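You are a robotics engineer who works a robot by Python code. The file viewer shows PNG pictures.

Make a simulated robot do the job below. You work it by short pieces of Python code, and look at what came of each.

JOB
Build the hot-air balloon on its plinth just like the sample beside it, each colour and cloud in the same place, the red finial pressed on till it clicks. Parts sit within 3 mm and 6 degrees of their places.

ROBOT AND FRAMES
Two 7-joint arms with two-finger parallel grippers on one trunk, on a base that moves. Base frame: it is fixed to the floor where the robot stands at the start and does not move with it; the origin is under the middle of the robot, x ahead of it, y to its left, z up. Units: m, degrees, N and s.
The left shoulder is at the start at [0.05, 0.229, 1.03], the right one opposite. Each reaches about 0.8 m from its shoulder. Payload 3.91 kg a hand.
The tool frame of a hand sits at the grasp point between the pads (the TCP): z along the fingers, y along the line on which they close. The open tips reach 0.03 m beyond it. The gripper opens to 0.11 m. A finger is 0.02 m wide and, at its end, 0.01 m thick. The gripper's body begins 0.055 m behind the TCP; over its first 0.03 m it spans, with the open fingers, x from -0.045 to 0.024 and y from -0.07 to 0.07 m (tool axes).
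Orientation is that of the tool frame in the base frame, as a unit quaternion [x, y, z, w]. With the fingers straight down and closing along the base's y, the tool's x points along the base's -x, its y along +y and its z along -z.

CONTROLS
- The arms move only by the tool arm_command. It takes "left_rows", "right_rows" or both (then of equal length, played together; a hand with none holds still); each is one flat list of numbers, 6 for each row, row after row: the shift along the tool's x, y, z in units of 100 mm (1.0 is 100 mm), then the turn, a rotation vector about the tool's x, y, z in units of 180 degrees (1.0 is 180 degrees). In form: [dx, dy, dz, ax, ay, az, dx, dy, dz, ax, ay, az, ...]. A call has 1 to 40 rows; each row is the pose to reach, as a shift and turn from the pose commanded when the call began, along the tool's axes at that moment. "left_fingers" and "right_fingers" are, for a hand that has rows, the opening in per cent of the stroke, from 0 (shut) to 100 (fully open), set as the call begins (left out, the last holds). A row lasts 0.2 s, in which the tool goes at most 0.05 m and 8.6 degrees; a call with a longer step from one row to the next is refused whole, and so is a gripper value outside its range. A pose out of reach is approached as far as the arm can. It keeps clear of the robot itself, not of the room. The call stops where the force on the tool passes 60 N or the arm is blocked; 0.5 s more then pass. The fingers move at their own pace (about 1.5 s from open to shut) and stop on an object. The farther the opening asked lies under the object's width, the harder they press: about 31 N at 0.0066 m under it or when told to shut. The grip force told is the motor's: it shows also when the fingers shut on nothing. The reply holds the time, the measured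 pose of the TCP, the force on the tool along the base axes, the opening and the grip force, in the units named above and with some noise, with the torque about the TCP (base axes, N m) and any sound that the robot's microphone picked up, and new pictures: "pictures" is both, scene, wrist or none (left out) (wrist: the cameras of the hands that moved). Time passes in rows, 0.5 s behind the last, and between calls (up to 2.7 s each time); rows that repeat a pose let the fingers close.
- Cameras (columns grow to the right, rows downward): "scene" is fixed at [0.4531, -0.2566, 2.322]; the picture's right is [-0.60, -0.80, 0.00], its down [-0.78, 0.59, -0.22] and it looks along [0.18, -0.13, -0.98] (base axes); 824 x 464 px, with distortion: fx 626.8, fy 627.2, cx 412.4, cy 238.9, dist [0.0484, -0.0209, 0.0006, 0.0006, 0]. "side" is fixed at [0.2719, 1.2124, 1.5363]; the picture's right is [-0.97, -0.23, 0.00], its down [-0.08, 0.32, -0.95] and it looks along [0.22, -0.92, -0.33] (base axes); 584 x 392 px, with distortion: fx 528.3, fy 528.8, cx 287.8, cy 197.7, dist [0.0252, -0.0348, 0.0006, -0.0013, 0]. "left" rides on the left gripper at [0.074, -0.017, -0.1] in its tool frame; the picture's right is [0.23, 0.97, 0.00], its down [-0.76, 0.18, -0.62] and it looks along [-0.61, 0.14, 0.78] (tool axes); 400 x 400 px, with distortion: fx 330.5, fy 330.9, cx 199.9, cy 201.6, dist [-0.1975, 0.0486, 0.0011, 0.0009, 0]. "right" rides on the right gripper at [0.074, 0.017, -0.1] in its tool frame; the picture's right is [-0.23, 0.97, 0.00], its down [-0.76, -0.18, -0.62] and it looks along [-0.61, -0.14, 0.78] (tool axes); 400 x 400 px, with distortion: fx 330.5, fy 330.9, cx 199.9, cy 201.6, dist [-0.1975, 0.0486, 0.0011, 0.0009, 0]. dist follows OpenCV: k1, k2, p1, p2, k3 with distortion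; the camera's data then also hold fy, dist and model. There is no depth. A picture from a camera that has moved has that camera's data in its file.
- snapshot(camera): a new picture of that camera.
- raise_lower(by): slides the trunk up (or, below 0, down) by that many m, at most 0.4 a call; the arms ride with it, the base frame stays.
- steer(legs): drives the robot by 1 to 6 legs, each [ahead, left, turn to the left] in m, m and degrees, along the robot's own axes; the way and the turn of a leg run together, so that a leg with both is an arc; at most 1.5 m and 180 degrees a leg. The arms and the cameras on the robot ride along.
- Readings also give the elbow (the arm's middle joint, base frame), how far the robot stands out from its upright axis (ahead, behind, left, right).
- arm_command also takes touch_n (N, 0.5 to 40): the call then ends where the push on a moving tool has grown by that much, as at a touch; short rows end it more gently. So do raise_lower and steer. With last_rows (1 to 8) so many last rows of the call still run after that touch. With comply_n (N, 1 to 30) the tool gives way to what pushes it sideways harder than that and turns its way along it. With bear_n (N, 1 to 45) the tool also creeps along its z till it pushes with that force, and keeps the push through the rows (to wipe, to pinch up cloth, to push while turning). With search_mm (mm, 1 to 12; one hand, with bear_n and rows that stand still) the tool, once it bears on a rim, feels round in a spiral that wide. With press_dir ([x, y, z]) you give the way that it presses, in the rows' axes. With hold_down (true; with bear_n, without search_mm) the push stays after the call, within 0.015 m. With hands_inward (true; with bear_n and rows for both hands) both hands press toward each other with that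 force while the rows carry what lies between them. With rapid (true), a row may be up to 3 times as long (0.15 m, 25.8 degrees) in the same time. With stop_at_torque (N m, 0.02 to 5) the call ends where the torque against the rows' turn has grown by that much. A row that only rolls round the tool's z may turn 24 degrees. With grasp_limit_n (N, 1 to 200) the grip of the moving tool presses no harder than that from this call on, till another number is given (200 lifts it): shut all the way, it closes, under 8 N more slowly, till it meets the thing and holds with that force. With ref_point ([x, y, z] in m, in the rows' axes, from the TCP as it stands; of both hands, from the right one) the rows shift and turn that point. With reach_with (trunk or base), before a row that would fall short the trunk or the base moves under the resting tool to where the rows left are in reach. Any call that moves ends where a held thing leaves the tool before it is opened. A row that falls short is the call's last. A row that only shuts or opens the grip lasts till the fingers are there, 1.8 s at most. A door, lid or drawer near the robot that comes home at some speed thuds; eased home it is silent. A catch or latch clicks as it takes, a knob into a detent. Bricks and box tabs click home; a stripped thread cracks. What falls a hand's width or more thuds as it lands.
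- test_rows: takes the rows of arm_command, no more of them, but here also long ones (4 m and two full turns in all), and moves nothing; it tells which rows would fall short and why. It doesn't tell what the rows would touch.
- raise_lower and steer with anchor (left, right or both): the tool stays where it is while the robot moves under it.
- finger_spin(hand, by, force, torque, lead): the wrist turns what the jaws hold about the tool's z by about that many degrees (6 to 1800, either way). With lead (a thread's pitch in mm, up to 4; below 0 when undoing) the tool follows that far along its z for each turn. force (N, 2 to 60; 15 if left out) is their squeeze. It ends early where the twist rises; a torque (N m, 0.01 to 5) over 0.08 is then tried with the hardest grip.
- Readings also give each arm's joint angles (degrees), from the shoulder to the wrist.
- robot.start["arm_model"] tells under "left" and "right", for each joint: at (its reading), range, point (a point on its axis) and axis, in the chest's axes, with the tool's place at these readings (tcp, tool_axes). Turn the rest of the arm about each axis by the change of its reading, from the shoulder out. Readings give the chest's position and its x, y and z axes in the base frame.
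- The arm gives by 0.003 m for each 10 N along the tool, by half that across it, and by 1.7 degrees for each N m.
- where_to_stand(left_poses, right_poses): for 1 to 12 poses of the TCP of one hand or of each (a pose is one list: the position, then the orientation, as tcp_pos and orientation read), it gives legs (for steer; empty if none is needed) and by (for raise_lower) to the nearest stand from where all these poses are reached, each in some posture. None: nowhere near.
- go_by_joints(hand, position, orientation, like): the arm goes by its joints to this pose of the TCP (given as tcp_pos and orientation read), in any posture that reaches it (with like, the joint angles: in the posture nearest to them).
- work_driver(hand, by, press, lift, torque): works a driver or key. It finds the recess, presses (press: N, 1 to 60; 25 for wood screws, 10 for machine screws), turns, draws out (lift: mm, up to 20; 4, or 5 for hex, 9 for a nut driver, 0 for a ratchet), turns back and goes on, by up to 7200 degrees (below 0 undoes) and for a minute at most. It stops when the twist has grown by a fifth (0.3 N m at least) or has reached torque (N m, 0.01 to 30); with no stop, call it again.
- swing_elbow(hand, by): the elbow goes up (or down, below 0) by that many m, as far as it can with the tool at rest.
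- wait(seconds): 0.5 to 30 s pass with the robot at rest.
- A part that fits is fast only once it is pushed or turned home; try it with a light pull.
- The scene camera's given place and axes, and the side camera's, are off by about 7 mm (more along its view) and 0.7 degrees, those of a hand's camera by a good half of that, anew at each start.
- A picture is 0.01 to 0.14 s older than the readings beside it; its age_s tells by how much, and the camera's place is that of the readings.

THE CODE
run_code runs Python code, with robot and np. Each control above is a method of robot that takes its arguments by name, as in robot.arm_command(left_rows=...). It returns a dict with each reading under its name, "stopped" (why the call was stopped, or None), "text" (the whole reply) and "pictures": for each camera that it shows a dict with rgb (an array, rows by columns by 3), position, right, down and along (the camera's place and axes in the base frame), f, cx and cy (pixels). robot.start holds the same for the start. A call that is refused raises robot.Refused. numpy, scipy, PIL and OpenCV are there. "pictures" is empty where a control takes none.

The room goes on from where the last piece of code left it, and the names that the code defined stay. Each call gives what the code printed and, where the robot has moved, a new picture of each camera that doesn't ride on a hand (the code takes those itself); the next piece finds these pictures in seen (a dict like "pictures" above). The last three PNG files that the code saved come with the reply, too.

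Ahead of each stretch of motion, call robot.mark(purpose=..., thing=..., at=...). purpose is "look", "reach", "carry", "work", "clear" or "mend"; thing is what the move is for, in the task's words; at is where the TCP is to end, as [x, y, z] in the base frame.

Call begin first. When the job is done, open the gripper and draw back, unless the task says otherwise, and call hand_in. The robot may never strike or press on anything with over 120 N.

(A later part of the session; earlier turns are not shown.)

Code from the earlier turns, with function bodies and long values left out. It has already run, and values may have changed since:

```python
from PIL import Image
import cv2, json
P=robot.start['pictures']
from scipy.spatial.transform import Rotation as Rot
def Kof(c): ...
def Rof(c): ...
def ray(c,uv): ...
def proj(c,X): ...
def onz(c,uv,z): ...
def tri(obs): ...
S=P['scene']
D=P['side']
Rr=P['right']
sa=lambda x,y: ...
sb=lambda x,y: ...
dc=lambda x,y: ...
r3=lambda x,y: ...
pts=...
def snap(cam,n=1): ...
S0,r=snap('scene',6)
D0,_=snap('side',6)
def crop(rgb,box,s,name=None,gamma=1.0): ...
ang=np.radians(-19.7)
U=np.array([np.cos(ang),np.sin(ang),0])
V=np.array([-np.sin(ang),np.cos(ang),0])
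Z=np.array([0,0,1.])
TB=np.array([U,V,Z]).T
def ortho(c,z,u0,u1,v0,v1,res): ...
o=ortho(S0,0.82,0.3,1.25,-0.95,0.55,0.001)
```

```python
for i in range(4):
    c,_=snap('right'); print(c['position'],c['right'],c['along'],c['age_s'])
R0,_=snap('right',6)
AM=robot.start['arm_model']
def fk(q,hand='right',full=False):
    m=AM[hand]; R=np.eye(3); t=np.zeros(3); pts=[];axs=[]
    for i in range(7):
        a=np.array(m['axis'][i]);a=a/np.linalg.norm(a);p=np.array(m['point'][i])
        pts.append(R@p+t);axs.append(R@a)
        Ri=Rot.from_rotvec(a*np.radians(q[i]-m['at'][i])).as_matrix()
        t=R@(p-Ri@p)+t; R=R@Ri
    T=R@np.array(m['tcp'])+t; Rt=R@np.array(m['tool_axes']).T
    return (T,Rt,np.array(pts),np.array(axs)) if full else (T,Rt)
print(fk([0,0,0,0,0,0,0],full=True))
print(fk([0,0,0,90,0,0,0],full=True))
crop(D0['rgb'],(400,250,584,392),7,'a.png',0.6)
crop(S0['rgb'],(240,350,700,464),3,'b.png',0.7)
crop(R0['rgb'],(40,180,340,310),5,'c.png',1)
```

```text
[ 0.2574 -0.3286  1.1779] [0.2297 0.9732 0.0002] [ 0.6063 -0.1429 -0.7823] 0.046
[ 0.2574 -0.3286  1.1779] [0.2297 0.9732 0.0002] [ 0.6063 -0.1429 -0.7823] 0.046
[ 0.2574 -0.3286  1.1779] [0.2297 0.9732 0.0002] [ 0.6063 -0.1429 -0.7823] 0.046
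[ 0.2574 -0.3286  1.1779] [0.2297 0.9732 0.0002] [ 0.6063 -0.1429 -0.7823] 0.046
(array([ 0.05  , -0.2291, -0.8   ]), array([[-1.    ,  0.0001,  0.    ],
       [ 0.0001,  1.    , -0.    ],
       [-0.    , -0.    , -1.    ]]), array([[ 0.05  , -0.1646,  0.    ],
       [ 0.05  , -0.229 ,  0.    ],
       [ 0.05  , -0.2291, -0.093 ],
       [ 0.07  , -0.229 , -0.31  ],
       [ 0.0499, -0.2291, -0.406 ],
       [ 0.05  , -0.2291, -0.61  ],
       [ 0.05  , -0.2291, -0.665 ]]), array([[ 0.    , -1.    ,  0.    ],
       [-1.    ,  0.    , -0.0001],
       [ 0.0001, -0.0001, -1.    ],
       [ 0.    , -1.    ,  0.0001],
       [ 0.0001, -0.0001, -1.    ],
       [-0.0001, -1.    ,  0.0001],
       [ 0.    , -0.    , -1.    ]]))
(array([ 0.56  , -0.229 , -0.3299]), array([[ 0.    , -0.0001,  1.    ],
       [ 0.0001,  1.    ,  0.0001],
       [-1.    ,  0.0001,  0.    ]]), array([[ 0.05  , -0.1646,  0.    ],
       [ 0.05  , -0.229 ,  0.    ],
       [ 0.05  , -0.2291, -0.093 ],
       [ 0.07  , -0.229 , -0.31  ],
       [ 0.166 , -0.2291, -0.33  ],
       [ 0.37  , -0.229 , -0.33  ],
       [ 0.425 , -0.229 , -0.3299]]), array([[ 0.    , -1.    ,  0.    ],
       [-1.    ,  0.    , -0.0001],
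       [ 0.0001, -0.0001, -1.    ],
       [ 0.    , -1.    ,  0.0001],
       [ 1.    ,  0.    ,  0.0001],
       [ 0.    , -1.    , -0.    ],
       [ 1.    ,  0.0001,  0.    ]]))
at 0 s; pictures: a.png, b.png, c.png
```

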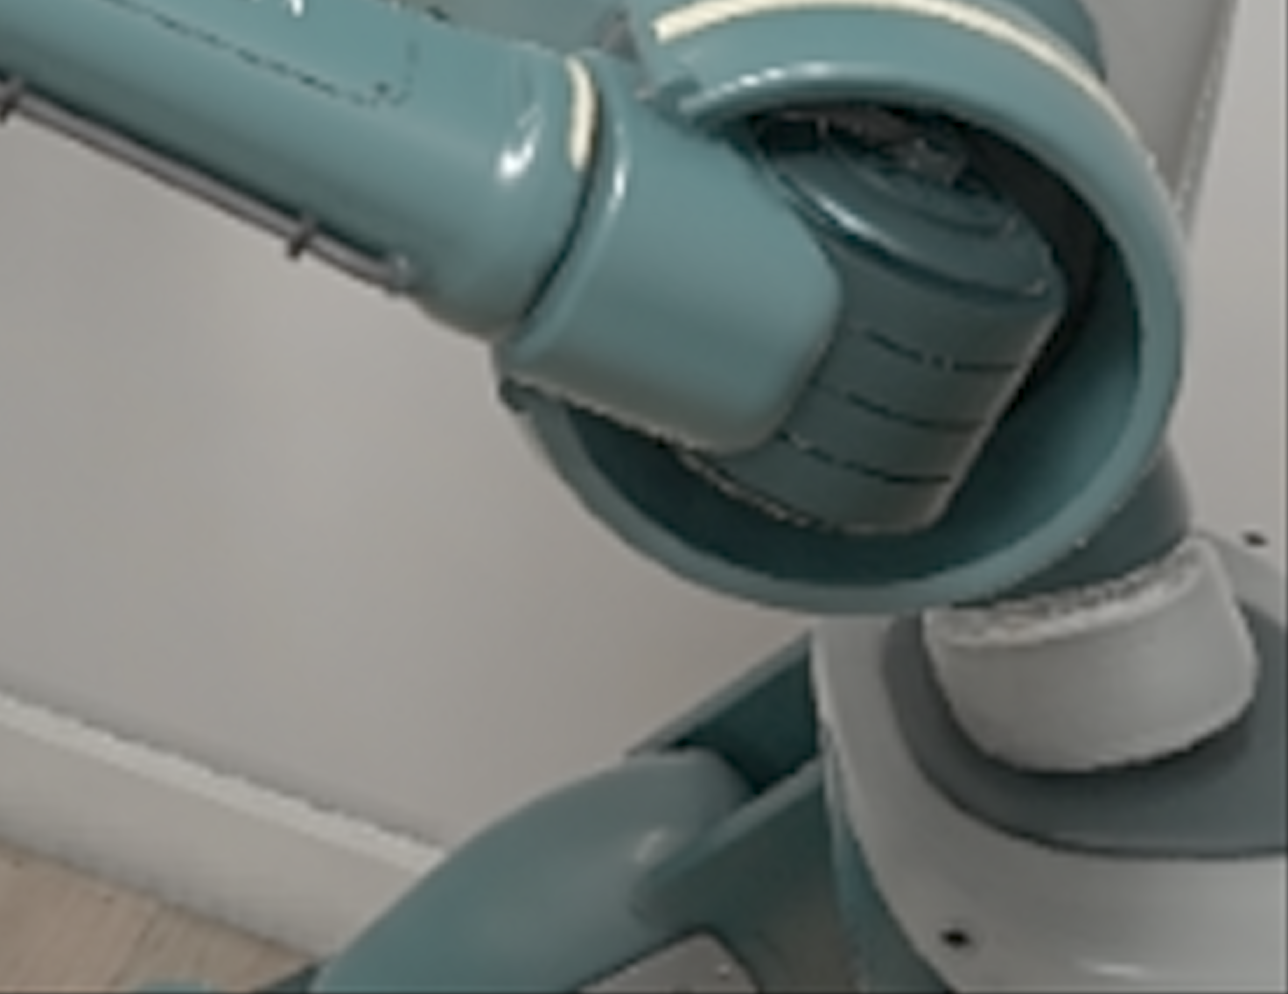

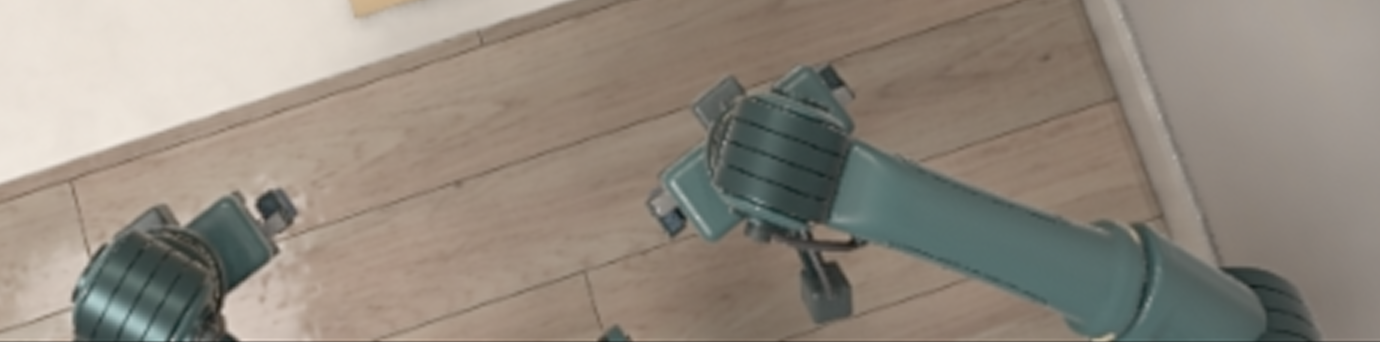

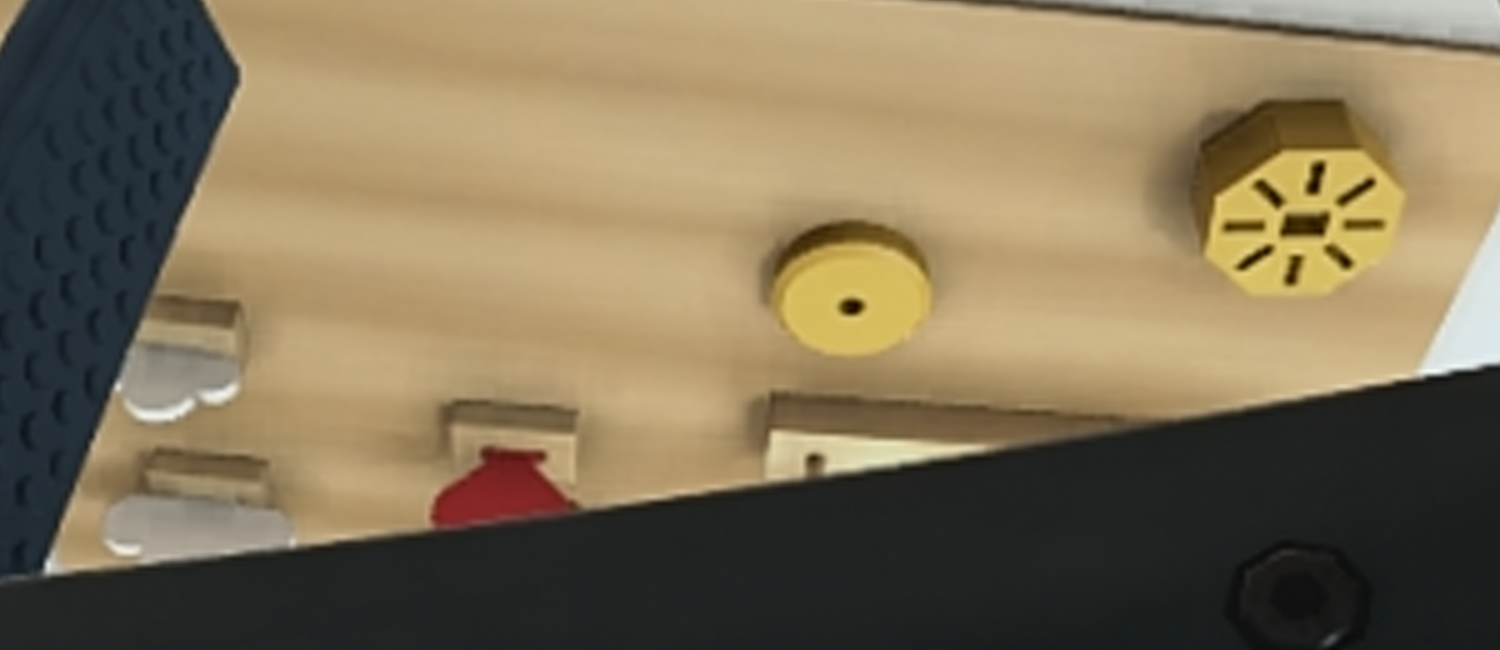

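```python
print([onz(S0,(445,459),z) for z in (0.1,0.3,0.5,0.8,1.2)])
print(tri([(S0,(445,460)),(D0,(422,392))]))
for z in (0.1,0.3,0.5): print(onz(D0,(422,391),z), onz(D0,(446,390),z))
a=crop(S0['rgb'],(520,165,630,255),12,'a.png',1)
a=crop(S0['rgb'],(415,195,520,265),12,'b.png',1)
a=crop(S0['rgb'],(345,250,440,350),10,'c.png',1)
# wall
print('wall foot',[TB.T@onz(S0,p,0.0) for p in [(586,305),(625,425)]], [TB.T@onz(S0,p,0.08) for p in [(596,305),(636,425)]])
print('table right edge',[TB.T@onz(S0,p,0.82) for p in [(586,58),(672,272)]])
```

```text
[array([ 0.187 , -0.1925,  0.1   ]), array([ 0.211 , -0.1983,  0.3   ]), array([ 0.2349, -0.2041,  0.5   ]), array([ 0.2709, -0.2127,  0.8   ]), array([ 0.3188, -0.2243,  1.2   ])]
(array([ 0.2033, -0.201 ,  0.4321]), [array([4.8, 6.3]), array([-7.1, -0.3])])
[ 0.1549 -0.6373  0.1   ] [ 0.0603 -0.6663  0.1   ]
[ 0.1712 -0.3798  0.3   ] [ 0.0898 -0.4047  0.3   ]
[ 0.1875 -0.1222  0.5   ] [ 0.1192 -0.1431  0.5   ]
wall foot [array([ 0.5864, -0.7832,  0.    ]), array([ 0.1508, -0.7612,  0.    ])] [array([ 0.5734, -0.7931,  0.08  ]), array([ 0.1526, -0.7736,  0.08  ])]
table right edge [array([ 1.1656, -0.7664,  0.82  ]), array([ 0.5745, -0.7627,  0.82  ])]
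at 0 s; pictures: a.png, b.png, c.png
```

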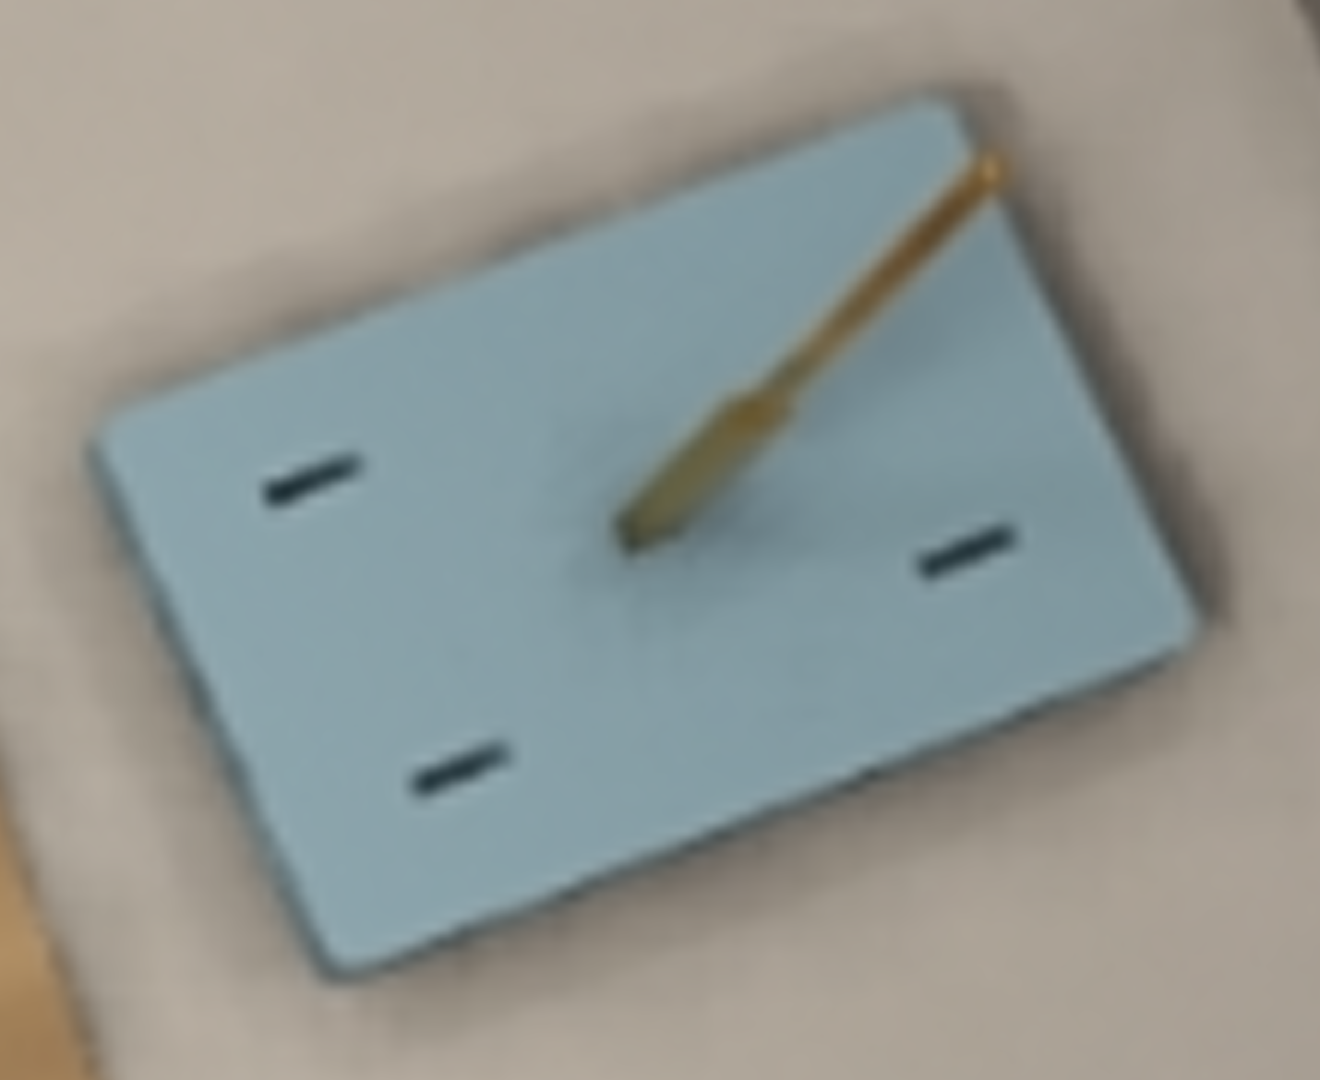

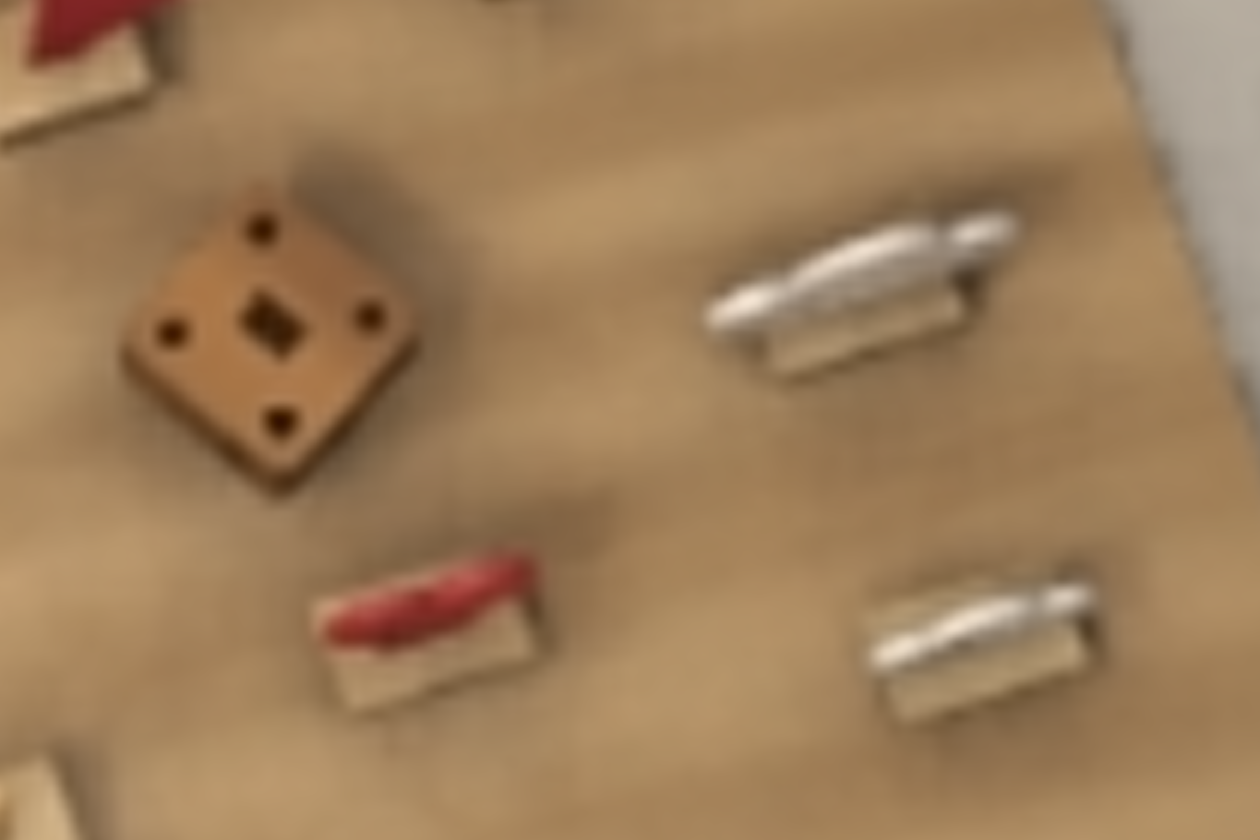

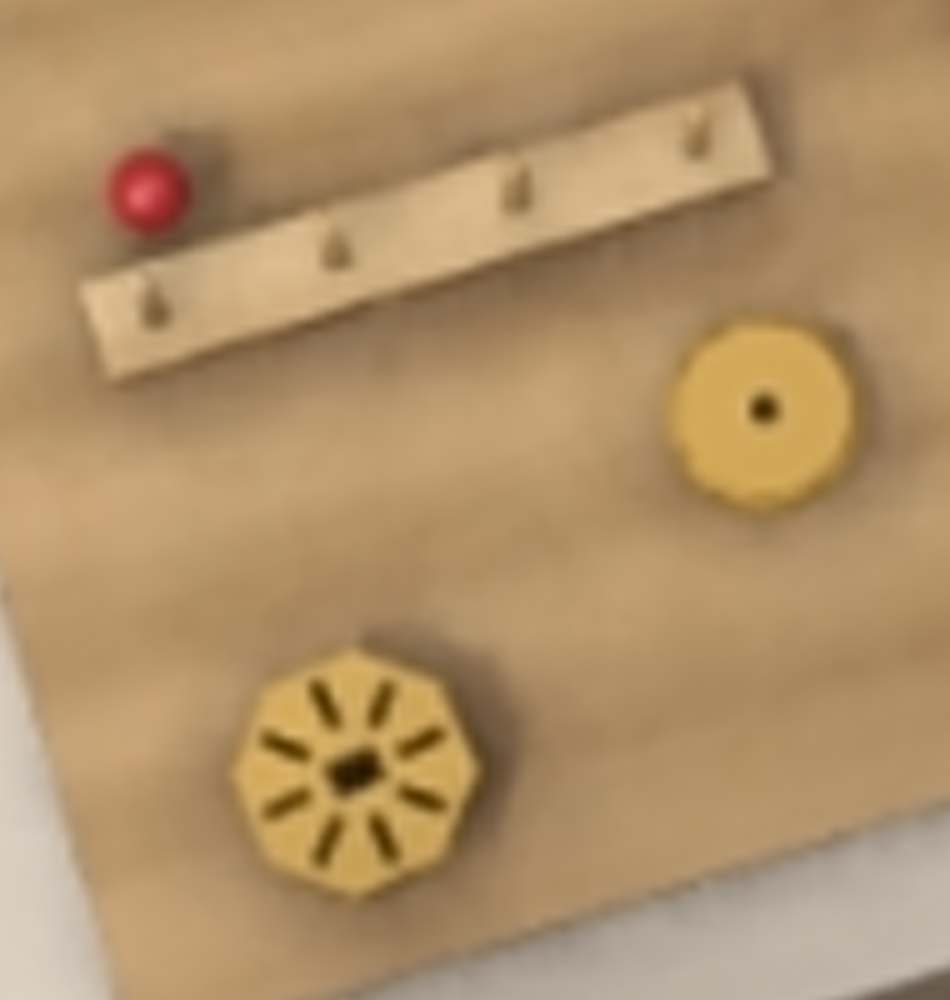

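```python
LIM=np.array(AM['right']['range'])
def Rx(a): return Rot.from_euler('x',a,degrees=True).as_matrix()
def Ry(a): return Rot.from_euler('y',a,degrees=True).as_matrix()
def Rz(a): return Rot.from_euler('z',a,degrees=True).as_matrix()
def ori(psi,th=0):
    # table-frame orientation: camera side at azimuth psi, tool leaning by th towards psi (camera above)
    p,t=np.radians([psi,th])
    z=np.array([np.sin(t)*np.cos(p),np.sin(t)*np.sin(p),-np.cos(t)])
    x=np.array([np.cos(t)*np.cos(p),np.cos(t)*np.sin(p),np.sin(t)])
    return np.array([x,np.cross(z,x),z]).T
E0=np.array([0.02,0,-0.31]);F0=np.array([-0.02,0,-0.30]);SH=np.array([0.05,-0.229,0])
q4s=np.linspace(7.6,144,400); d4=np.array([np.linalg.norm(E0+Ry(-q)@F0) for q in q4s])
def ik_all(p,R,n=72):
    # p,R in chest axes -> array of joint sets, elbows
    W=p-0.19*R[:,2]-SH; d=np.linalg.norm(W)
    if d>d4[0] or d<d4[-1]: return np.zeros((0,7)),np.zeros((0,3))
    q4=np.interp(-d,-d4,q4s); w=E0+Ry(-q4)@F0
    R0=Rot.align_vectors([W/d],[w/np.linalg.norm(w)])[0]
    Ru=Rot.from_rotvec(np.outer(np.linspace(0,2*np.pi,n,endpoint=False),W/d))*R0
    e=-Ru.as_euler('YXZ',degrees=True)
    el=Ru.apply(E0)+SH
    Rw=(Ru*Rot.from_matrix(Ry(-q4))).inv()*Rot.from_matrix(R@np.diag([-1,1,-1.]))
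    f=-Rw.as_euler('ZYZ',degrees=True)
    wrap=lambda a:(a+180)%360-180
    Q=[];EL=[]
    for ee in (e,wrap(np.c_[e[:,0]+180,180-e[:,1],e[:,2]+180])):
        for ff in (f,wrap(np.c_[f[:,0]+180,-f[:,1],f[:,2]+180])):
            Q.append(np.c_[ee,np.full(n,q4),ff]);EL.append(el)
    Q=np.vstack(Q);EL=np.vstack(EL)
    ok=((Q>LIM[:,0])&(Q<LIM[:,1])).all(1)
    return Q[ok],EL[ok]
import warnings; warnings.filterwarnings('ignore')
T,Rt=fk(AM['right']['at']); Q,EL=ik_all(T,Rt,720); i=np.argmin(np.abs(Q-AM['right']['at']).sum(1)); print(Q[i],EL[i])
def margin(Q): return np.minimum(Q-LIM[:,0],LIM[:,1]-Q).min(1)
def evalpose(stand,p,R):
    u,v,h,zc=stand; Rc=Rz(h); pc=Rc.T@(np.array(p)-[u,v,zc]); 
    Q,EL=ik_all(pc,Rc.T@R,36)
    if len(Q)==0: return -1,None,None
    Et=EL@Rc.T+[u,v,zc]
    ok=(Q[:,5]>-115)&(Et[:,1]>-0.69)&((Et[:,2]>0.95)|(Et[:,0]<0.48))&(np.hypot(EL[:,0],EL[:,1])>0.25)&(EL[:,1]<-0.12)
    W=pc-0.19*(Rc.T@R)[:,2]
    if np.hypot(W[0],W[1])<0.27 or not ok.any(): return -1,None,None
    m=np.where(ok,margin(Q),-1); i=np.argmax(m); return m[i],Q[i],Et[i]
PA={'dow1':((0.768,-0.037,0.88),ori(0,25)),'dow4':((0.768,-0.172,0.88),ori(0,25)),'dowp':((0.86,-0.26,0.89),ori(0,25)),
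'bask':((0.843,-0.252,0.855),ori(-57,55)),'baskup':((0.843,-0.252,1.0),ori(-57,55)),'mastup':((0.77,-0.59,1.13),ori(4,55)),'mastdn':((0.77,-0.59,0.87),ori(4,55)),
'ring':((0.64,-0.05,0.845),ori(8,55))}
PB={'gBL':((1.005,-0.045,0.95),ori(-90)),'gBR':((1.005,-0.37,0.95),ori(-90)),'gBLu':((1.005,-0.045,1.06),ori(-90)),'gBRu':((1.005,-0.37,1.06),ori(-90)),
'cap':((0.705,-0.17,0.86),ori(-90)),'fin':((0.80,-0.045,0.86),ori(-90)),'top':((0.78,-0.59,1.13),ori(-90)),'cl':((0.76,-0.645,0.88),ori(-90))}
for k in range(8):
    a=4+45*k; PB['g%d'%k]=((0.78+0.042*np.cos(np.radians(a)),-0.59+0.042*np.sin(np.radians(a)),1.04),ori(a))
import itertools,time
def search(PS,us,vs,hs,zs,top=8):
    out=[]
    for st in itertools.product(us,vs,hs,zs):
        m=99
        for k,(p,R) in PS.items():
            mm=evalpose(st,p,R)[0]
            if mm<m: m=mm;kk=k
            if m<3:break
        out.append((m,st,kk))
    out.sort(key=lambda x:-x[0])
    for o in out[:top]: print(round(o[0],1),np.round(o[1],2),o[2])
    return out
t=time.time()
print('A');oa=search(PA,[0.1,0.17,0.24],[-0.2,-0.13,-0.06],[0,20,40,55],[1.03,1.13,1.23])
print('B');ob=search(PB,[0.24,0.26],[-0.2,-0.13,-0.06,0],[40,55,70,90],[1.13,1.23])
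print('AB');oab=search({**PA,**PB},[0.24,0.26],[-0.2,-0.13,-0.06,0],[40,55,70],[1.13,1.23])
print(time.time()-t)
```

```text
[  -5.3034  119.4792   33.2832  108.8954  -52.6278  102.5991 -146.5149] [ 0.0816 -0.4935  0.1599]
A
30.7 [ 0.1  -0.2  55.    1.23] baskup
29.9 [ 0.1  -0.06 40.    1.23] ring
27.9 [ 0.1  -0.13 40.    1.23] baskup
27.8 [ 0.1  -0.13 55.    1.23] ring
25.8 [ 0.17 -0.06  0.    1.13] bask
25.0 [ 0.1  -0.06 20.    1.13] baskup
24.7 [ 0.1  -0.2  40.    1.23] baskup
24.6 [ 0.1  -0.13 20.    1.13] baskup
B
19.1 [ 0.26 -0.06 40.    1.23] cap
18.5 [ 0.26 -0.2  55.    1.23] cap
17.8 [ 0.24 -0.2  55.    1.23] gBL
17.7 [ 0.24 -0.13 55.    1.23] cap
16.9 [ 0.24 -0.06 55.    1.23] cap
15.4 [ 0.24 -0.2  70.    1.23] cap
14.3 [ 0.26 -0.13 55.    1.23] cap
13.9 [ 0.24 -0.06 40.    1.23] gBR
AB
16.3 [ 0.24 -0.2  55.    1.23] bask
12.2 [ 0.24 -0.2  70.    1.23] dow4
2.0 [ 0.24 -0.2  70.    1.13] dow4
1.8 [ 0.24 -0.06 70.    1.13] dow1
1.0 [ 0.26  0.   55.    1.13] dow1
0.7 [ 0.26 -0.13 55.    1.13] dow4
0.5 [ 0.24 -0.13 70.    1.13] dow4
0.5 [ 0.24  0.   70.    1.13] dow1
3.731428861618042
at 0 s; pictures: none, as the robot has not moved
```

```python
for st,PS in (((0.14,-0.19,52,1.23),PA),((0.245,-0.18,52,1.21),PB)):
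    print(st)
    for k,(p,R) in PS.items():
        m,q,e=evalpose(st,p,R); print(k,round(m,1),None if q is None else np.round(q),e)
def q_of(R): return Rot.from_matrix(R).as_quat().tolist()
r=robot.where_to_stand(right_poses=[list(TB@np.array(p))+q_of(TB@R) for p,R in [PB['gBL'],PB['gBR'],PB['g6']]])
print(r['text'])
```

```text
(0.14, -0.19, 52, 1.23)
dow1 45.7 [ 70.  58. -95.  91.  52. -69. -83.] [ 0.6545 -0.3132  1.1663]
dow4 37.9 [  69.   80. -100.  106.   48.  -60.  -84.] [ 0.6294 -0.4267  1.2009]
dowp 54.4 [  15.   86.  -43.   90.   60.  -50. -111.] [ 0.6084 -0.4636  1.2022]
bask 29.7 [  20.   11.   27.   73.  -54.  -85. -101.] [ 0.4816 -0.2388  0.953 ]
baskup 24.3 [  32.    6.   35.   91.  -65.  -91. -126.] [ 0.4933 -0.1777  0.9783]
mastup 31.3 [132.  47.  79. 104. -59. -84.  63.] [ 0.6297 -0.3274  1.363 ]
mastdn 41.1 [   1.   98. -106.   85.  -56.  -57.   24.] [ 0.5914 -0.4869  1.2562]
ring 32.8 [  -6.   21.  -23.  111.  -35.  -79. -106.] [ 0.4276 -0.3662  0.9383]
(0.245, -0.18, 52, 1.21)
gBL 25.9 [ 78.  15.  72.  28. -66. -89. -80.] [ 0.7133 -0.1167  1.1532]
gBR 38.9 [  92.   36.  108.   55. -103.  -75. -126.] [ 0.7591 -0.2125  1.2116]
gBLu 28.6 [ 101.   15.  114.   31. -118.  -86.  -80.] [ 0.7122 -0.1125  1.2592]
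gBRu 37.0 [117.  36. 110.  56.  50.  75.  59.] [ 0.7449 -0.2335  1.3142]
cap 18.7 [ 47.  85. -80. 125.  66. -66.   7.] [ 0.7213 -0.4408  1.1797]
fin 45.9 [ 73.  62. -97.  94.  80. -69.  -4.] [ 0.7602 -0.3219  1.1602]
top 35.6 [134.  42.  70.  90.  58.  79.   8.] [ 0.7234 -0.2986  1.3676]
cl 42.5 [118.  70. 105.  80.  70.  53.   0.] [ 0.7403 -0.4021  1.2461]
g0 44.4 [ 125.   49.   85.   85. -116.  -71.   98.] [ 0.7448 -0.3112  1.3213]
g1 43.1 [ 120.   43.   87.   93. -111.  -72.   49.] [ 0.7481 -0.2764  1.3162]
g2 42.6 [ 123.   40.   86.  101. -112.  -68.   -0.] [ 0.7407 -0.2684  1.334 ]
g3 39.6 [ 124.   42.   83.  104. -111.  -69.  -51.] [ 0.7414 -0.2802  1.3333]
g4 42.3 [ 121.   48.   80.  101. -108.  -73. -100.] [ 0.7484 -0.3042  1.3131]
g5 41.9 [128.  53.  78.  92.  67.  71.  39.] [ 0.7417 -0.3351  1.3202]
g6 40.5 [124.  55.  79.  84.  69.  75.  -0.] [ 0.7462 -0.3426  1.3031]
g7 40.7 [123.  54.  82.  81.  67.  74. -40.] [ 0.7479 -0.3331  1.3037]
legs: [[0.15, -0.375, 0.0], [0.0, 0.0, 60.0]]
by: 0.1
at 0 s; pictures: scene, side
```

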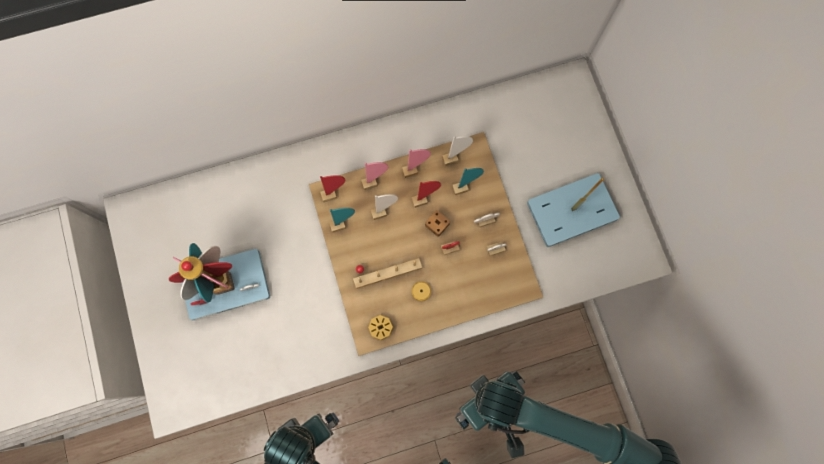

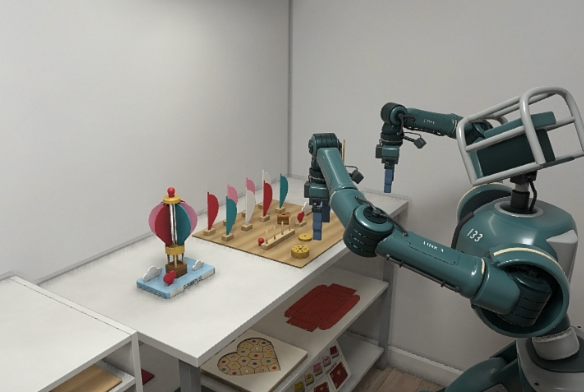

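```python
def sols(stand,p,R,n=36):
    u,v,h,zc=stand; Rc=Rz(h); pc=Rc.T@(np.array(p)-[u,v,zc])
    Q,EL=ik_all(pc,Rc.T@R,n)
    if len(Q)==0: return Q,EL
    Et=EL@Rc.T+[u,v,zc]
    return Q,Et
def show(stand,name,p,R,n=24,br=1):
    Q,Et=sols(stand,p,R,n)
    print(name,stand)
    for q,e in zip(Q,Et):
        if q[5]*br>0: print('   ',np.round(q),np.round(e,2))
for st in [(0.14,-0.19,52,1.23),(0.14,-0.08,35,1.18)]:
    for k in ['dow1','dowp','bask','mastup','mastdn','ring']:
        show(st,k,*PA[k],n=18)
```

```text
1.07]
    [ 15.  34.  -4.  73. 160. 100.  98.] [ 0.54 -0.33  0.99]
mastup (0.14, -0.19, 52, 1.23)
    [ -52.   31.  100.  104. -111.   70.   -8.] [ 0.37 -0.56  1.08]
    [ -34.   34.  103.  104. -122.   85.  -15.] [ 0.42 -0.52  1.03]
    [ -15.   38.  105.  104. -134.   97.  -25.] [ 0.47 -0.47  1.01]
    [   4.   42.  105.  104. -149.  107.  -38.] [ 0.53 -0.42  1.01]
    [ 72.  50.  93. 104. 156. 111. -88.] [ 0.66 -0.31  1.17]
    [  96.   50.   87.  104.  140.  102. -102.] [ 0.66 -0.3   1.25]
    [ 120.   49.   81.  104.  127.   90. -113.] [ 0.64 -0.32  1.33]
    [ 143.   46.   77.  104.  115.   77. -121.] [ 0.61 -0.34  1.39]
    [ 164.   42.   75.  104.  106.   62. -127.] [ 0.56 -0.38  1.44]
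    [ 146.  146.  -77.  104. -122.   85.  -15.] [ 0.42 -0.52  1.03]
    [ 165.  142.  -75.  104. -134.   97.  -25.] [ 0.47 -0.47  1.01]
    [ -60.  131.  -99.  104.  127.   90. -113.] [ 0.64 -0.32  1.33]
    [ -37.  134. -103.  104.  115.   77. -121.] [ 0.61 -0.34  1.39]
    [ -16.  138. -105.  104.  106.   62. -127.] [ 0.56 -0.38  1.44]
    [   3.  142. -105.  104.   96.   46. -131.] [ 0.5  -0.43  1.46]
    [  22.  146. -103.  104.   83.   30. -131.] [ 0.44 -0.48  1.46]
mastdn (0.14, -0.19, 52, 1.23)
    [-55.  25.  60.  85. -99.  22. -26.] [ 0.33 -0.55  1.06]
    [ -42.   19.   70.   85. -108.   36.  -33.] [ 0.33 -0.51  1.01]
    [ -29.   16.   81.   85. -117.   48.  -41.] [ 0.35 -0.46  0.97]
    [ -15.   15.   92.   85. -126.   60.  -49.] [ 0.38 -0.41  0.95]
    [  -2.   17.  104.   85. -137.   70.  -59.] [ 0.43 -0.37  0.94]
    [  12.   21.  114.   85. -148.   78.  -71.] [ 0.48 -0.33  0.95]
    [  24.   28.  124.   85. -161.   84.  -83.] [ 0.54 -0.31  0.98]
    [  61.   56.  145.   85.  158.   83. -123.] [ 0.64 -0.35  1.14]
    [  77.   67.  146.   85.  145.   77. -135.] [ 0.64 -0.39  1.19]
    [ 105.   77.  134.   85.  134.   68. -146.] [ 0.63 -0.44  1.23]
    [   1.   98. -106.   85.  124.   57. -156.] [ 0.59 -0.49  1.26]
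    [  53.  107. -142.   85.  115.   45. -165.] [ 0.54 -0.53  1.26]
ring (0.14, -0.19, 52, 1.23)
    [-12.  -2.  -4. 111. 135.  63.  54.] [ 0.31 -0.32  0.92]
    [-11. -18.   8. 111. 131.  51.  40.] [ 0.25 -0.26  0.94]
    [  76.   41. -132.  111. -163.   93.  146.] [ 0.65 -0.23  1.16]
    [ 11.  41. -49. 111. 160.  91.  96.] [ 0.54 -0.36  0.99]
    [ -2.  29. -30. 111. 149.  84.  81.] [ 0.47 -0.37  0.95]
    [ -9.  14. -16. 111. 141.  74.  67.] [ 0.39 -0.35  0.93]
dow1 (0.14, -0.08, 35, 1.18)
    [ 29.  -9.  18.  94. 156.  95.  12.] [ 0.43 -0.11  0.92]
    [ 36. -22.  33.  94. 142.  87.  -0.] [ 0.4  -0.05  0.95]
    [ 105.   43. -136.   94. -111.   53.   97.] [ 0.62 -0.27  1.22]
    [  87.   51. -109.   94. -121.   66.   89.] [ 0.61 -0.31  1.16]
    [  63.   52.  -76.   94. -132.   78.   80.] [ 0.6  -0.32  1.09]
    [  44.   45.  -48.   94. -144.   88.   69.] [ 0.57 -0.31  1.02]
    [  33.   34.  -27.   94. -158.   96.   56.] [ 0.54 -0.28  0.97]
dowp (0.14, -0.08, 35, 1.18)
    [  22.   33.   19.   83. -163.   91.   12.] [ 0.51 -0.32  0.95]
    [ 47.   3.  58.  83. 152.  87. -27.] [ 0.52 -0.13  0.98]
    [ 59.  -3.  74.  83. 138.  79. -39.] [ 0.54 -0.09  1.03]
    [ 72.  -5.  90.  83. 126.  69. -48.] [ 0.55 -0.07  1.08]
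    [ 85.  -3. 106.  83. 115.  58. -55.] [ 0.57 -0.06  1.15]
    [ 97.   2. 121.  83. 103.  45. -61.] [ 0.58 -0.09  1.21]
    [107.  10. 135.  83.  90.  32. -64.] [ 0.59 -0.13  1.26]
    [ 115.   70. -147.   83. -100.   42.   56.] [ 0.57 -0.41  1.21]
    [  74.   77.  -92.   83. -112.   55.   51.] [ 0.55 -0.43  1.15]
    [  31.   71.  -35.   83. -123.   67.   44.] [ 0.54 -0.43  1.09]
    [  19.   59.   -9.   83. -135.   77.   35.] [ 0.52 -0.41  1.03]
    [  19.   46.    6.   83. -148.   85.   24.] [ 0.51 -0.37  0.98]
    [-54. 135.  -7.  83. -62.  15.  47.] [ 0.59 -0.31  1.29]
    [-54. 122.   8.  83. -86.  28.  57.] [ 0.58 -0.37  1.26]
    [ -65.  110.   33.   83. -100.   42.   56.] [ 0.57 -0.41  1.21]
bask (0.14, -0.08, 35, 1.18)
    [ 25.  17.   8.  75. 138.  89.  74.] [ 0.48 -0.23  0.92]
    [ 28.   6.  23.  75. 123.  80.  66.] [ 0.47 -0.18  0.92]
    [ 34.  -5.  39.  75. 109.  69.  61.] [ 0.46 -0.12  0.93]
    [ 43. -13.  57.  75.  95.  57.  58.] [ 0.46 -0.07  0.96]
    [ 55. -17.  76.  75.  78.  44.  59.] [ 0.47 -0.04  1.01]
    [ 67. -18.  96.  75.  57.  33.  66.] [ 0.49 -0.02  1.06]
    [ 79. -15. 115.  75.  24.  25.  86.] [ 0.52 -0.02  1.11]
    [ 89.  -8. 133.  75. -19.  24. 115.] [ 0.55 -0.04  1.16]
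    [  93.   46. -141.   75. -122.   79.  139.] [ 0.62 -0.29  1.17]
    [  78.   53. -113.   75. -137.   88.  131.] [ 0.61 -0.32  1.13]
    [  58.   55.  -81.   75. -153.   95.  121.] [ 0.59 -0.34  1.08]
    [ 25.  29.  -8.  75. 155.  96.  85.] [ 0.51 -0.28  0.94]
mastup (0.14, -0.08, 35, 1.18)
    [ -41.   57.   91.   85. -109.   75.  -16.] [ 0.38 -0.52  1.06]
    [ -16.   56.   86.   85. -123.   88.  -22.] [ 0.43 -0.48  1.03]
    [   7.   55.   81.   85. -138.   98.  -31.] [ 0.48 -0.44  1.02]
    [  29.   53.   78.   85. -155.  106.  -43.] [ 0.53 -0.4   1.03]
    [ 88.  44.  79.  85. 149. 103. -85.] [ 0.62 -0.31  1.18]
    [106.  42.  82.  85. 132.  95. -95.] [ 0.61 -0.3   1.24]
    [ 124.   40.   85.   85.  118.   83. -103.] [ 0.59 -0.31  1.31]
    [ 141.   39.   89.   85.  105.   71. -108.] [ 0.55 -0.33  1.36]
    [ 158.   40.   93.   85.   91.   57. -110.] [ 0.5  -0.37  1.39]
    [-65.  56.  97.  85. -96.  62. -13.] [ 0.35 -0.54  1.11]
    [ 139.  123.  -89.   85. -109.   75.  -16.] [ 0.38 -0.52  1.06]
    [ 164.  124.  -94.   85. -123.   88.  -22.] [ 0.43 -0.48  1.03]
    [ -56.  140.  -95.   85.  118.   83. -103.] [ 0.59 -0.31  1.31]
    [ -39.  141.  -91.   85.  105.   71. -108.] [ 0.55 -0.33  1.36]
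    [ -22.  140.  -87.   85.   91.   57. -110.] [ 0.5  -0.37  1.39]
    [  -4.  139.  -84.   85.   75.   43. -108.] [ 0.45 -0.41  1.4 ]
    [ 14. 137. -80.  85.  52.  31. -98.] [ 0.4  -0.45  1.39]
    [ 32. 135. -78.  85.  15.  23. -73.] [ 0.36 -0.49  1.36]
    [ 51. 132. -77.  85. -30.  25. -39.] [ 0.33 -0.52  1.31]
    [ 71. 129. -77.  85. -62.  35. -20.] [ 0.32 -0.54  1.24]
    [ 92. 126. -80.  85. -81.  48. -13.] [ 0.33 -0.55  1.18]
    [115. 124. -83.  85. -96.  62. -13.] [ 0.35 -0.54  1.11]
mastdn (0.14, -0.08, 35, 1.18)
    [-39.  42.  59.  74. -97.  38. -37.] [ 0.33 -0.49  1.  ]
    [ -25.   37.   66.   74. -110.   50.  -41.] [ 0.35 -0.46  0.96]
    [ -12.   33.   75.   74. -122.   61.  -47.] [ 0.38 -0.42  0.93]
    [   2.   31.   84.   74. -135.   71.  -55.] [ 0.42 -0.38  0.92]
    [  16.   30.   93.   74. -148.   78.  -65.] [ 0.47 -0.34  0.93]
    [  29.   32.  102.   74. -162.   83.  -76.] [ 0.51 -0.32  0.96]
    [  70.   47.  125.   74.  154.   81. -112.] [ 0.6  -0.33  1.1 ]
    [  84.   54.  131.   74.  140.   74. -122.] [ 0.6  -0.35  1.15]
    [ 101.   62.  133.   74.  127.   65. -131.] [ 0.58 -0.39  1.19]
    [ 122.   70.  129.   74.  115.   55. -139.] [ 0.55 -0.43  1.22]
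    [ 157.   76.  113.   74.  102.   43. -144.] [ 0.51 -0.47  1.23]
    [-53.  49.  52.  74. -80.  26. -37.] [ 0.33 -0.52  1.05]
    [ 141.  138. -121.   74.  -97.   38.  -37.] [ 0.33 -0.49  1.  ]
    [ 155.  143. -114.   74. -110.   50.  -41.] [ 0.35 -0.46  0.96]
    [ 168.  147. -105.   74. -122.   61.  -47.] [ 0.38 -0.42  0.93]
    [ -58.  110.  -51.   74.  115.   55. -139.] [ 0.55 -0.43  1.22]
    [ -23.  104.  -67.   74.  102.   43. -144.] [ 0.51 -0.47  1.23]
    [  28.  103. -101.   74.   88.   31. -145.] [ 0.47 -0.51  1.22]
    [  70.  108. -125.   74.   66.   20. -139.] [ 0.42 -0.53  1.2 ]
    [  95.  115. -132.   74.   17.   11. -104.] [ 0.38 -0.54  1.16]
    [ 112.  123. -132.   74.  -51.   15.  -52.] [ 0.35 -0.54  1.11]
    [ 127.  131. -128.   74.  -80.   26.  -37.] [ 0.33 -0.52  1.05]
ring (0.14, -0.08, 35, 1.18)
    [-13.  -3.  -6. 122. 147.  62.  33.] [ 0.26 -0.25  0.87]
    [-13. -20.   4. 122. 148.  52.  16.] [ 0.21 -0.18  0.89]
    [ 11.  44. -48. 122. 162.  86.  83.] [ 0.48 -0.37  0.95]
    [ -3.  30. -30. 122. 155.  79.  66.] [ 0.4  -0.36  0.91]
    [-10.  14. -17. 122. 150.  71.  50.] [ 0.33 -0.32  0.88]
at 0 s; pictures: none, as the robot has not moved
```

```python
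PA={'dow1':((0.768,-0.037,0.89),ori(180,-15)),'dow4':((0.768,-0.172,0.89),ori(180,-15)),'dowp':((0.86,-0.26,0.90),ori(180,-15)),
'bask':((0.843,-0.252,0.855),ori(123,-40)),'baskup':((0.843,-0.252,1.0),ori(123,-40)),'mastup':((0.77,-0.59,1.13),ori(184,-40)),'mastdn':((0.77,-0.59,0.87),ori(184,-40)),
'ring':((0.64,-0.05,0.845),ori(188,-40))}
def show2(stand,name,p,R,n=18):
    Q,Et=sols(stand,p,R,n)
    print(name)
    for q,e in zip(Q,Et):
        if q[5]>0 and q[1]>15 and e[1]<stand[1]-0.15 and q[0]>-45 and q[0]<125 and abs(q[2])<120: print('   ',np.round(q),np.round(e,2))
for st in [(0.14,-0.14,40,1.20)]:
    for k in PA:
        show2(st,k,*PA[k])
oa=search(PA,[0.1,0.15],[-0.2,-0.13,-0.06],[20,35,50],[1.03,1.13,1.23])
img=crop(D0['rgb'],(360,95,440,205),11,None,0.7).copy()
Tp=np.array(robot.start['right_tcp_pos']);Rt=Rot.from_quat(robot.start['right_orientation']).as_matrix()
def dr(pts,col):
    p=(proj(D0,Tp+np.array(pts)@Rt.T)+.5-[360,95])*11
    cv2.polylines(img,[p.astype(np.int32)],True,col,1)
dr([[-.01,.06,.03],[.01,.06,.03],[.01,.06,-.055],[-.01,.06,-.055]],(255,0,0))
dr([[-.045,.0,-.055],[.024,0,-.055],[.024,0,-.085],[-.045,0,-.085]],(255,255,0))
dr([[.074,.017,-.1],[.075,.017,-.1],[.075,.017,-.101]],(255,0,0))
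dr([[-.04,0,-.19],[.04,0,-.19]],(255,0,0))
dr([[.05,.017,-.08],[.11,.017,-.08],[.11,.017,-.13],[.05,.017,-.13]],(0,255,0))
Image.fromarray(img).save('a.png')
```

```text
dow1
    [  87.   47. -108.   84. -106.   66.  -97.] [ 0.63 -0.31  1.18]
    [  67.   48.  -79.   84. -119.   79. -103.] [ 0.62 -0.32  1.12]
    [  50.   43.  -51.   84. -133.   90. -111.] [ 0.6  -0.31  1.06]
dow4
    [  59.   71.  -75.   99. -117.   72. -108.] [ 0.59 -0.43  1.14]
    [  29.   62.  -34.   99. -128.   85. -117.] [ 0.57 -0.43  1.07]
    [  19.   48.  -12.   99. -141.   96. -127.] [ 0.54 -0.4   1.01]
    [  17.   33.    2.   99. -156.  104. -141.] [ 0.51 -0.35  0.96]
dowp
    [  26.   34.   17.   78. -161.   99. -164.] [ 0.54 -0.34  0.98]
    [  77.   74.  -95.   78. -101.   62. -132.] [ 0.59 -0.44  1.18]
    [  39.   70.  -43.   78. -115.   74. -136.] [ 0.58 -0.45  1.12]
    [  26.   59.  -15.   78. -129.   85. -143.] [ 0.56 -0.43  1.06]
    [  23.   47.    3.   78. -145.   93. -152.] [ 0.55 -0.39  1.01]
bask
    [  82.   56. -116.   74. -122.   79.  -51.] [ 0.63 -0.35  1.16]
    [  60.   58.  -82.   74. -137.   88.  -58.] [ 0.61 -0.37  1.11]
    [  41.   53.  -50.   74. -153.   95.  -68.] [ 0.59 -0.38  1.06]
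baskup
    [  81.   65.  -87.   86. -129.  103.  -65.] [ 0.61 -0.4   1.18]
    [  53.   60.  -48.   86. -147.  112.  -75.] [ 0.6  -0.39  1.11]
mastup
    [ -36.   57.   91.   91. -119.   95.  171.] [ 0.43 -0.55  1.08]
    [ -10.   56.   85.   91. -135.  106.  162.] [ 0.48 -0.51  1.05]
    [  14.   54.   79.   91. -153.  115.  149.] [ 0.53 -0.46  1.04]
    [ 76.  43.  75.  91. 144. 111. 103.] [ 0.63 -0.32  1.15]
    [ 94.  40.  77.  91. 127. 101.  93.] [ 0.63 -0.3   1.22]
    [112.  37.  80.  91. 113.  89.  85.] [ 0.62 -0.3   1.29]
    [-34. 145. -91.  91.  86.  60.  81.] [ 0.55 -0.34  1.4 ]
    [-17. 145. -86.  91.  70.  46.  84.] [ 0.51 -0.39  1.43]
    [  0. 144. -82.  91.  47.  34.  96.] [ 0.46 -0.43  1.44]
    [ 17. 141. -78.  91.  11.  27. 121.] [ 0.41 -0.49  1.42]
    [ 35. 138. -76.  91. -30.  29. 152.] [ 0.37 -0.53  1.38]
    [ 54. 134. -74.  91. -59.  40. 170.] [ 0.35 -0.57  1.32]
mastdn
    [ -38.   39.   62.   82. -117.   54.  162.] [ 0.36 -0.53  1.01]
    [ -24.   33.   68.   82. -128.   65.  154.] [ 0.37 -0.49  0.97]
    [ -10.   29.   76.   82. -140.   75.  144.] [ 0.4  -0.44  0.94]
    [   5.   27.   85.   82. -153.   82.  133.] [ 0.45 -0.39  0.93]
    [ 62.  38. 117.  82. 151.  81.  82.] [ 0.61 -0.31  1.08]
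    [-12. 108. -75.  82.  94.  27.  43.] [ 0.54 -0.5   1.28]
    [  30.  108. -100.   82.   76.   14.   46.] [ 0.49 -0.54  1.26]
    [  66.  112. -119.   82.  -10.    5.  117.] [ 0.44 -0.57  1.23]
ring
    [  67.   49. -105.  116. -158.   84.  -64.] [ 0.62 -0.32  1.11]
30.5 [ 0.1  -0.06 35.    1.23] baskup
29.3 [ 0.1  -0.13 35.    1.23] baskup
28.9 [ 0.1  -0.13 50.    1.23] baskup
27.6 [ 0.15 -0.13 20.    1.23] baskup
27.6 [ 0.15 -0.06 20.    1.23] baskup
27.5 [ 0.1  -0.2  50.    1.23] baskup
26.6 [ 0.1  -0.06 20.    1.13] baskup
26.2 [ 0.1  -0.13 20.    1.13] baskup
at 0 s; pictures: a.png
```

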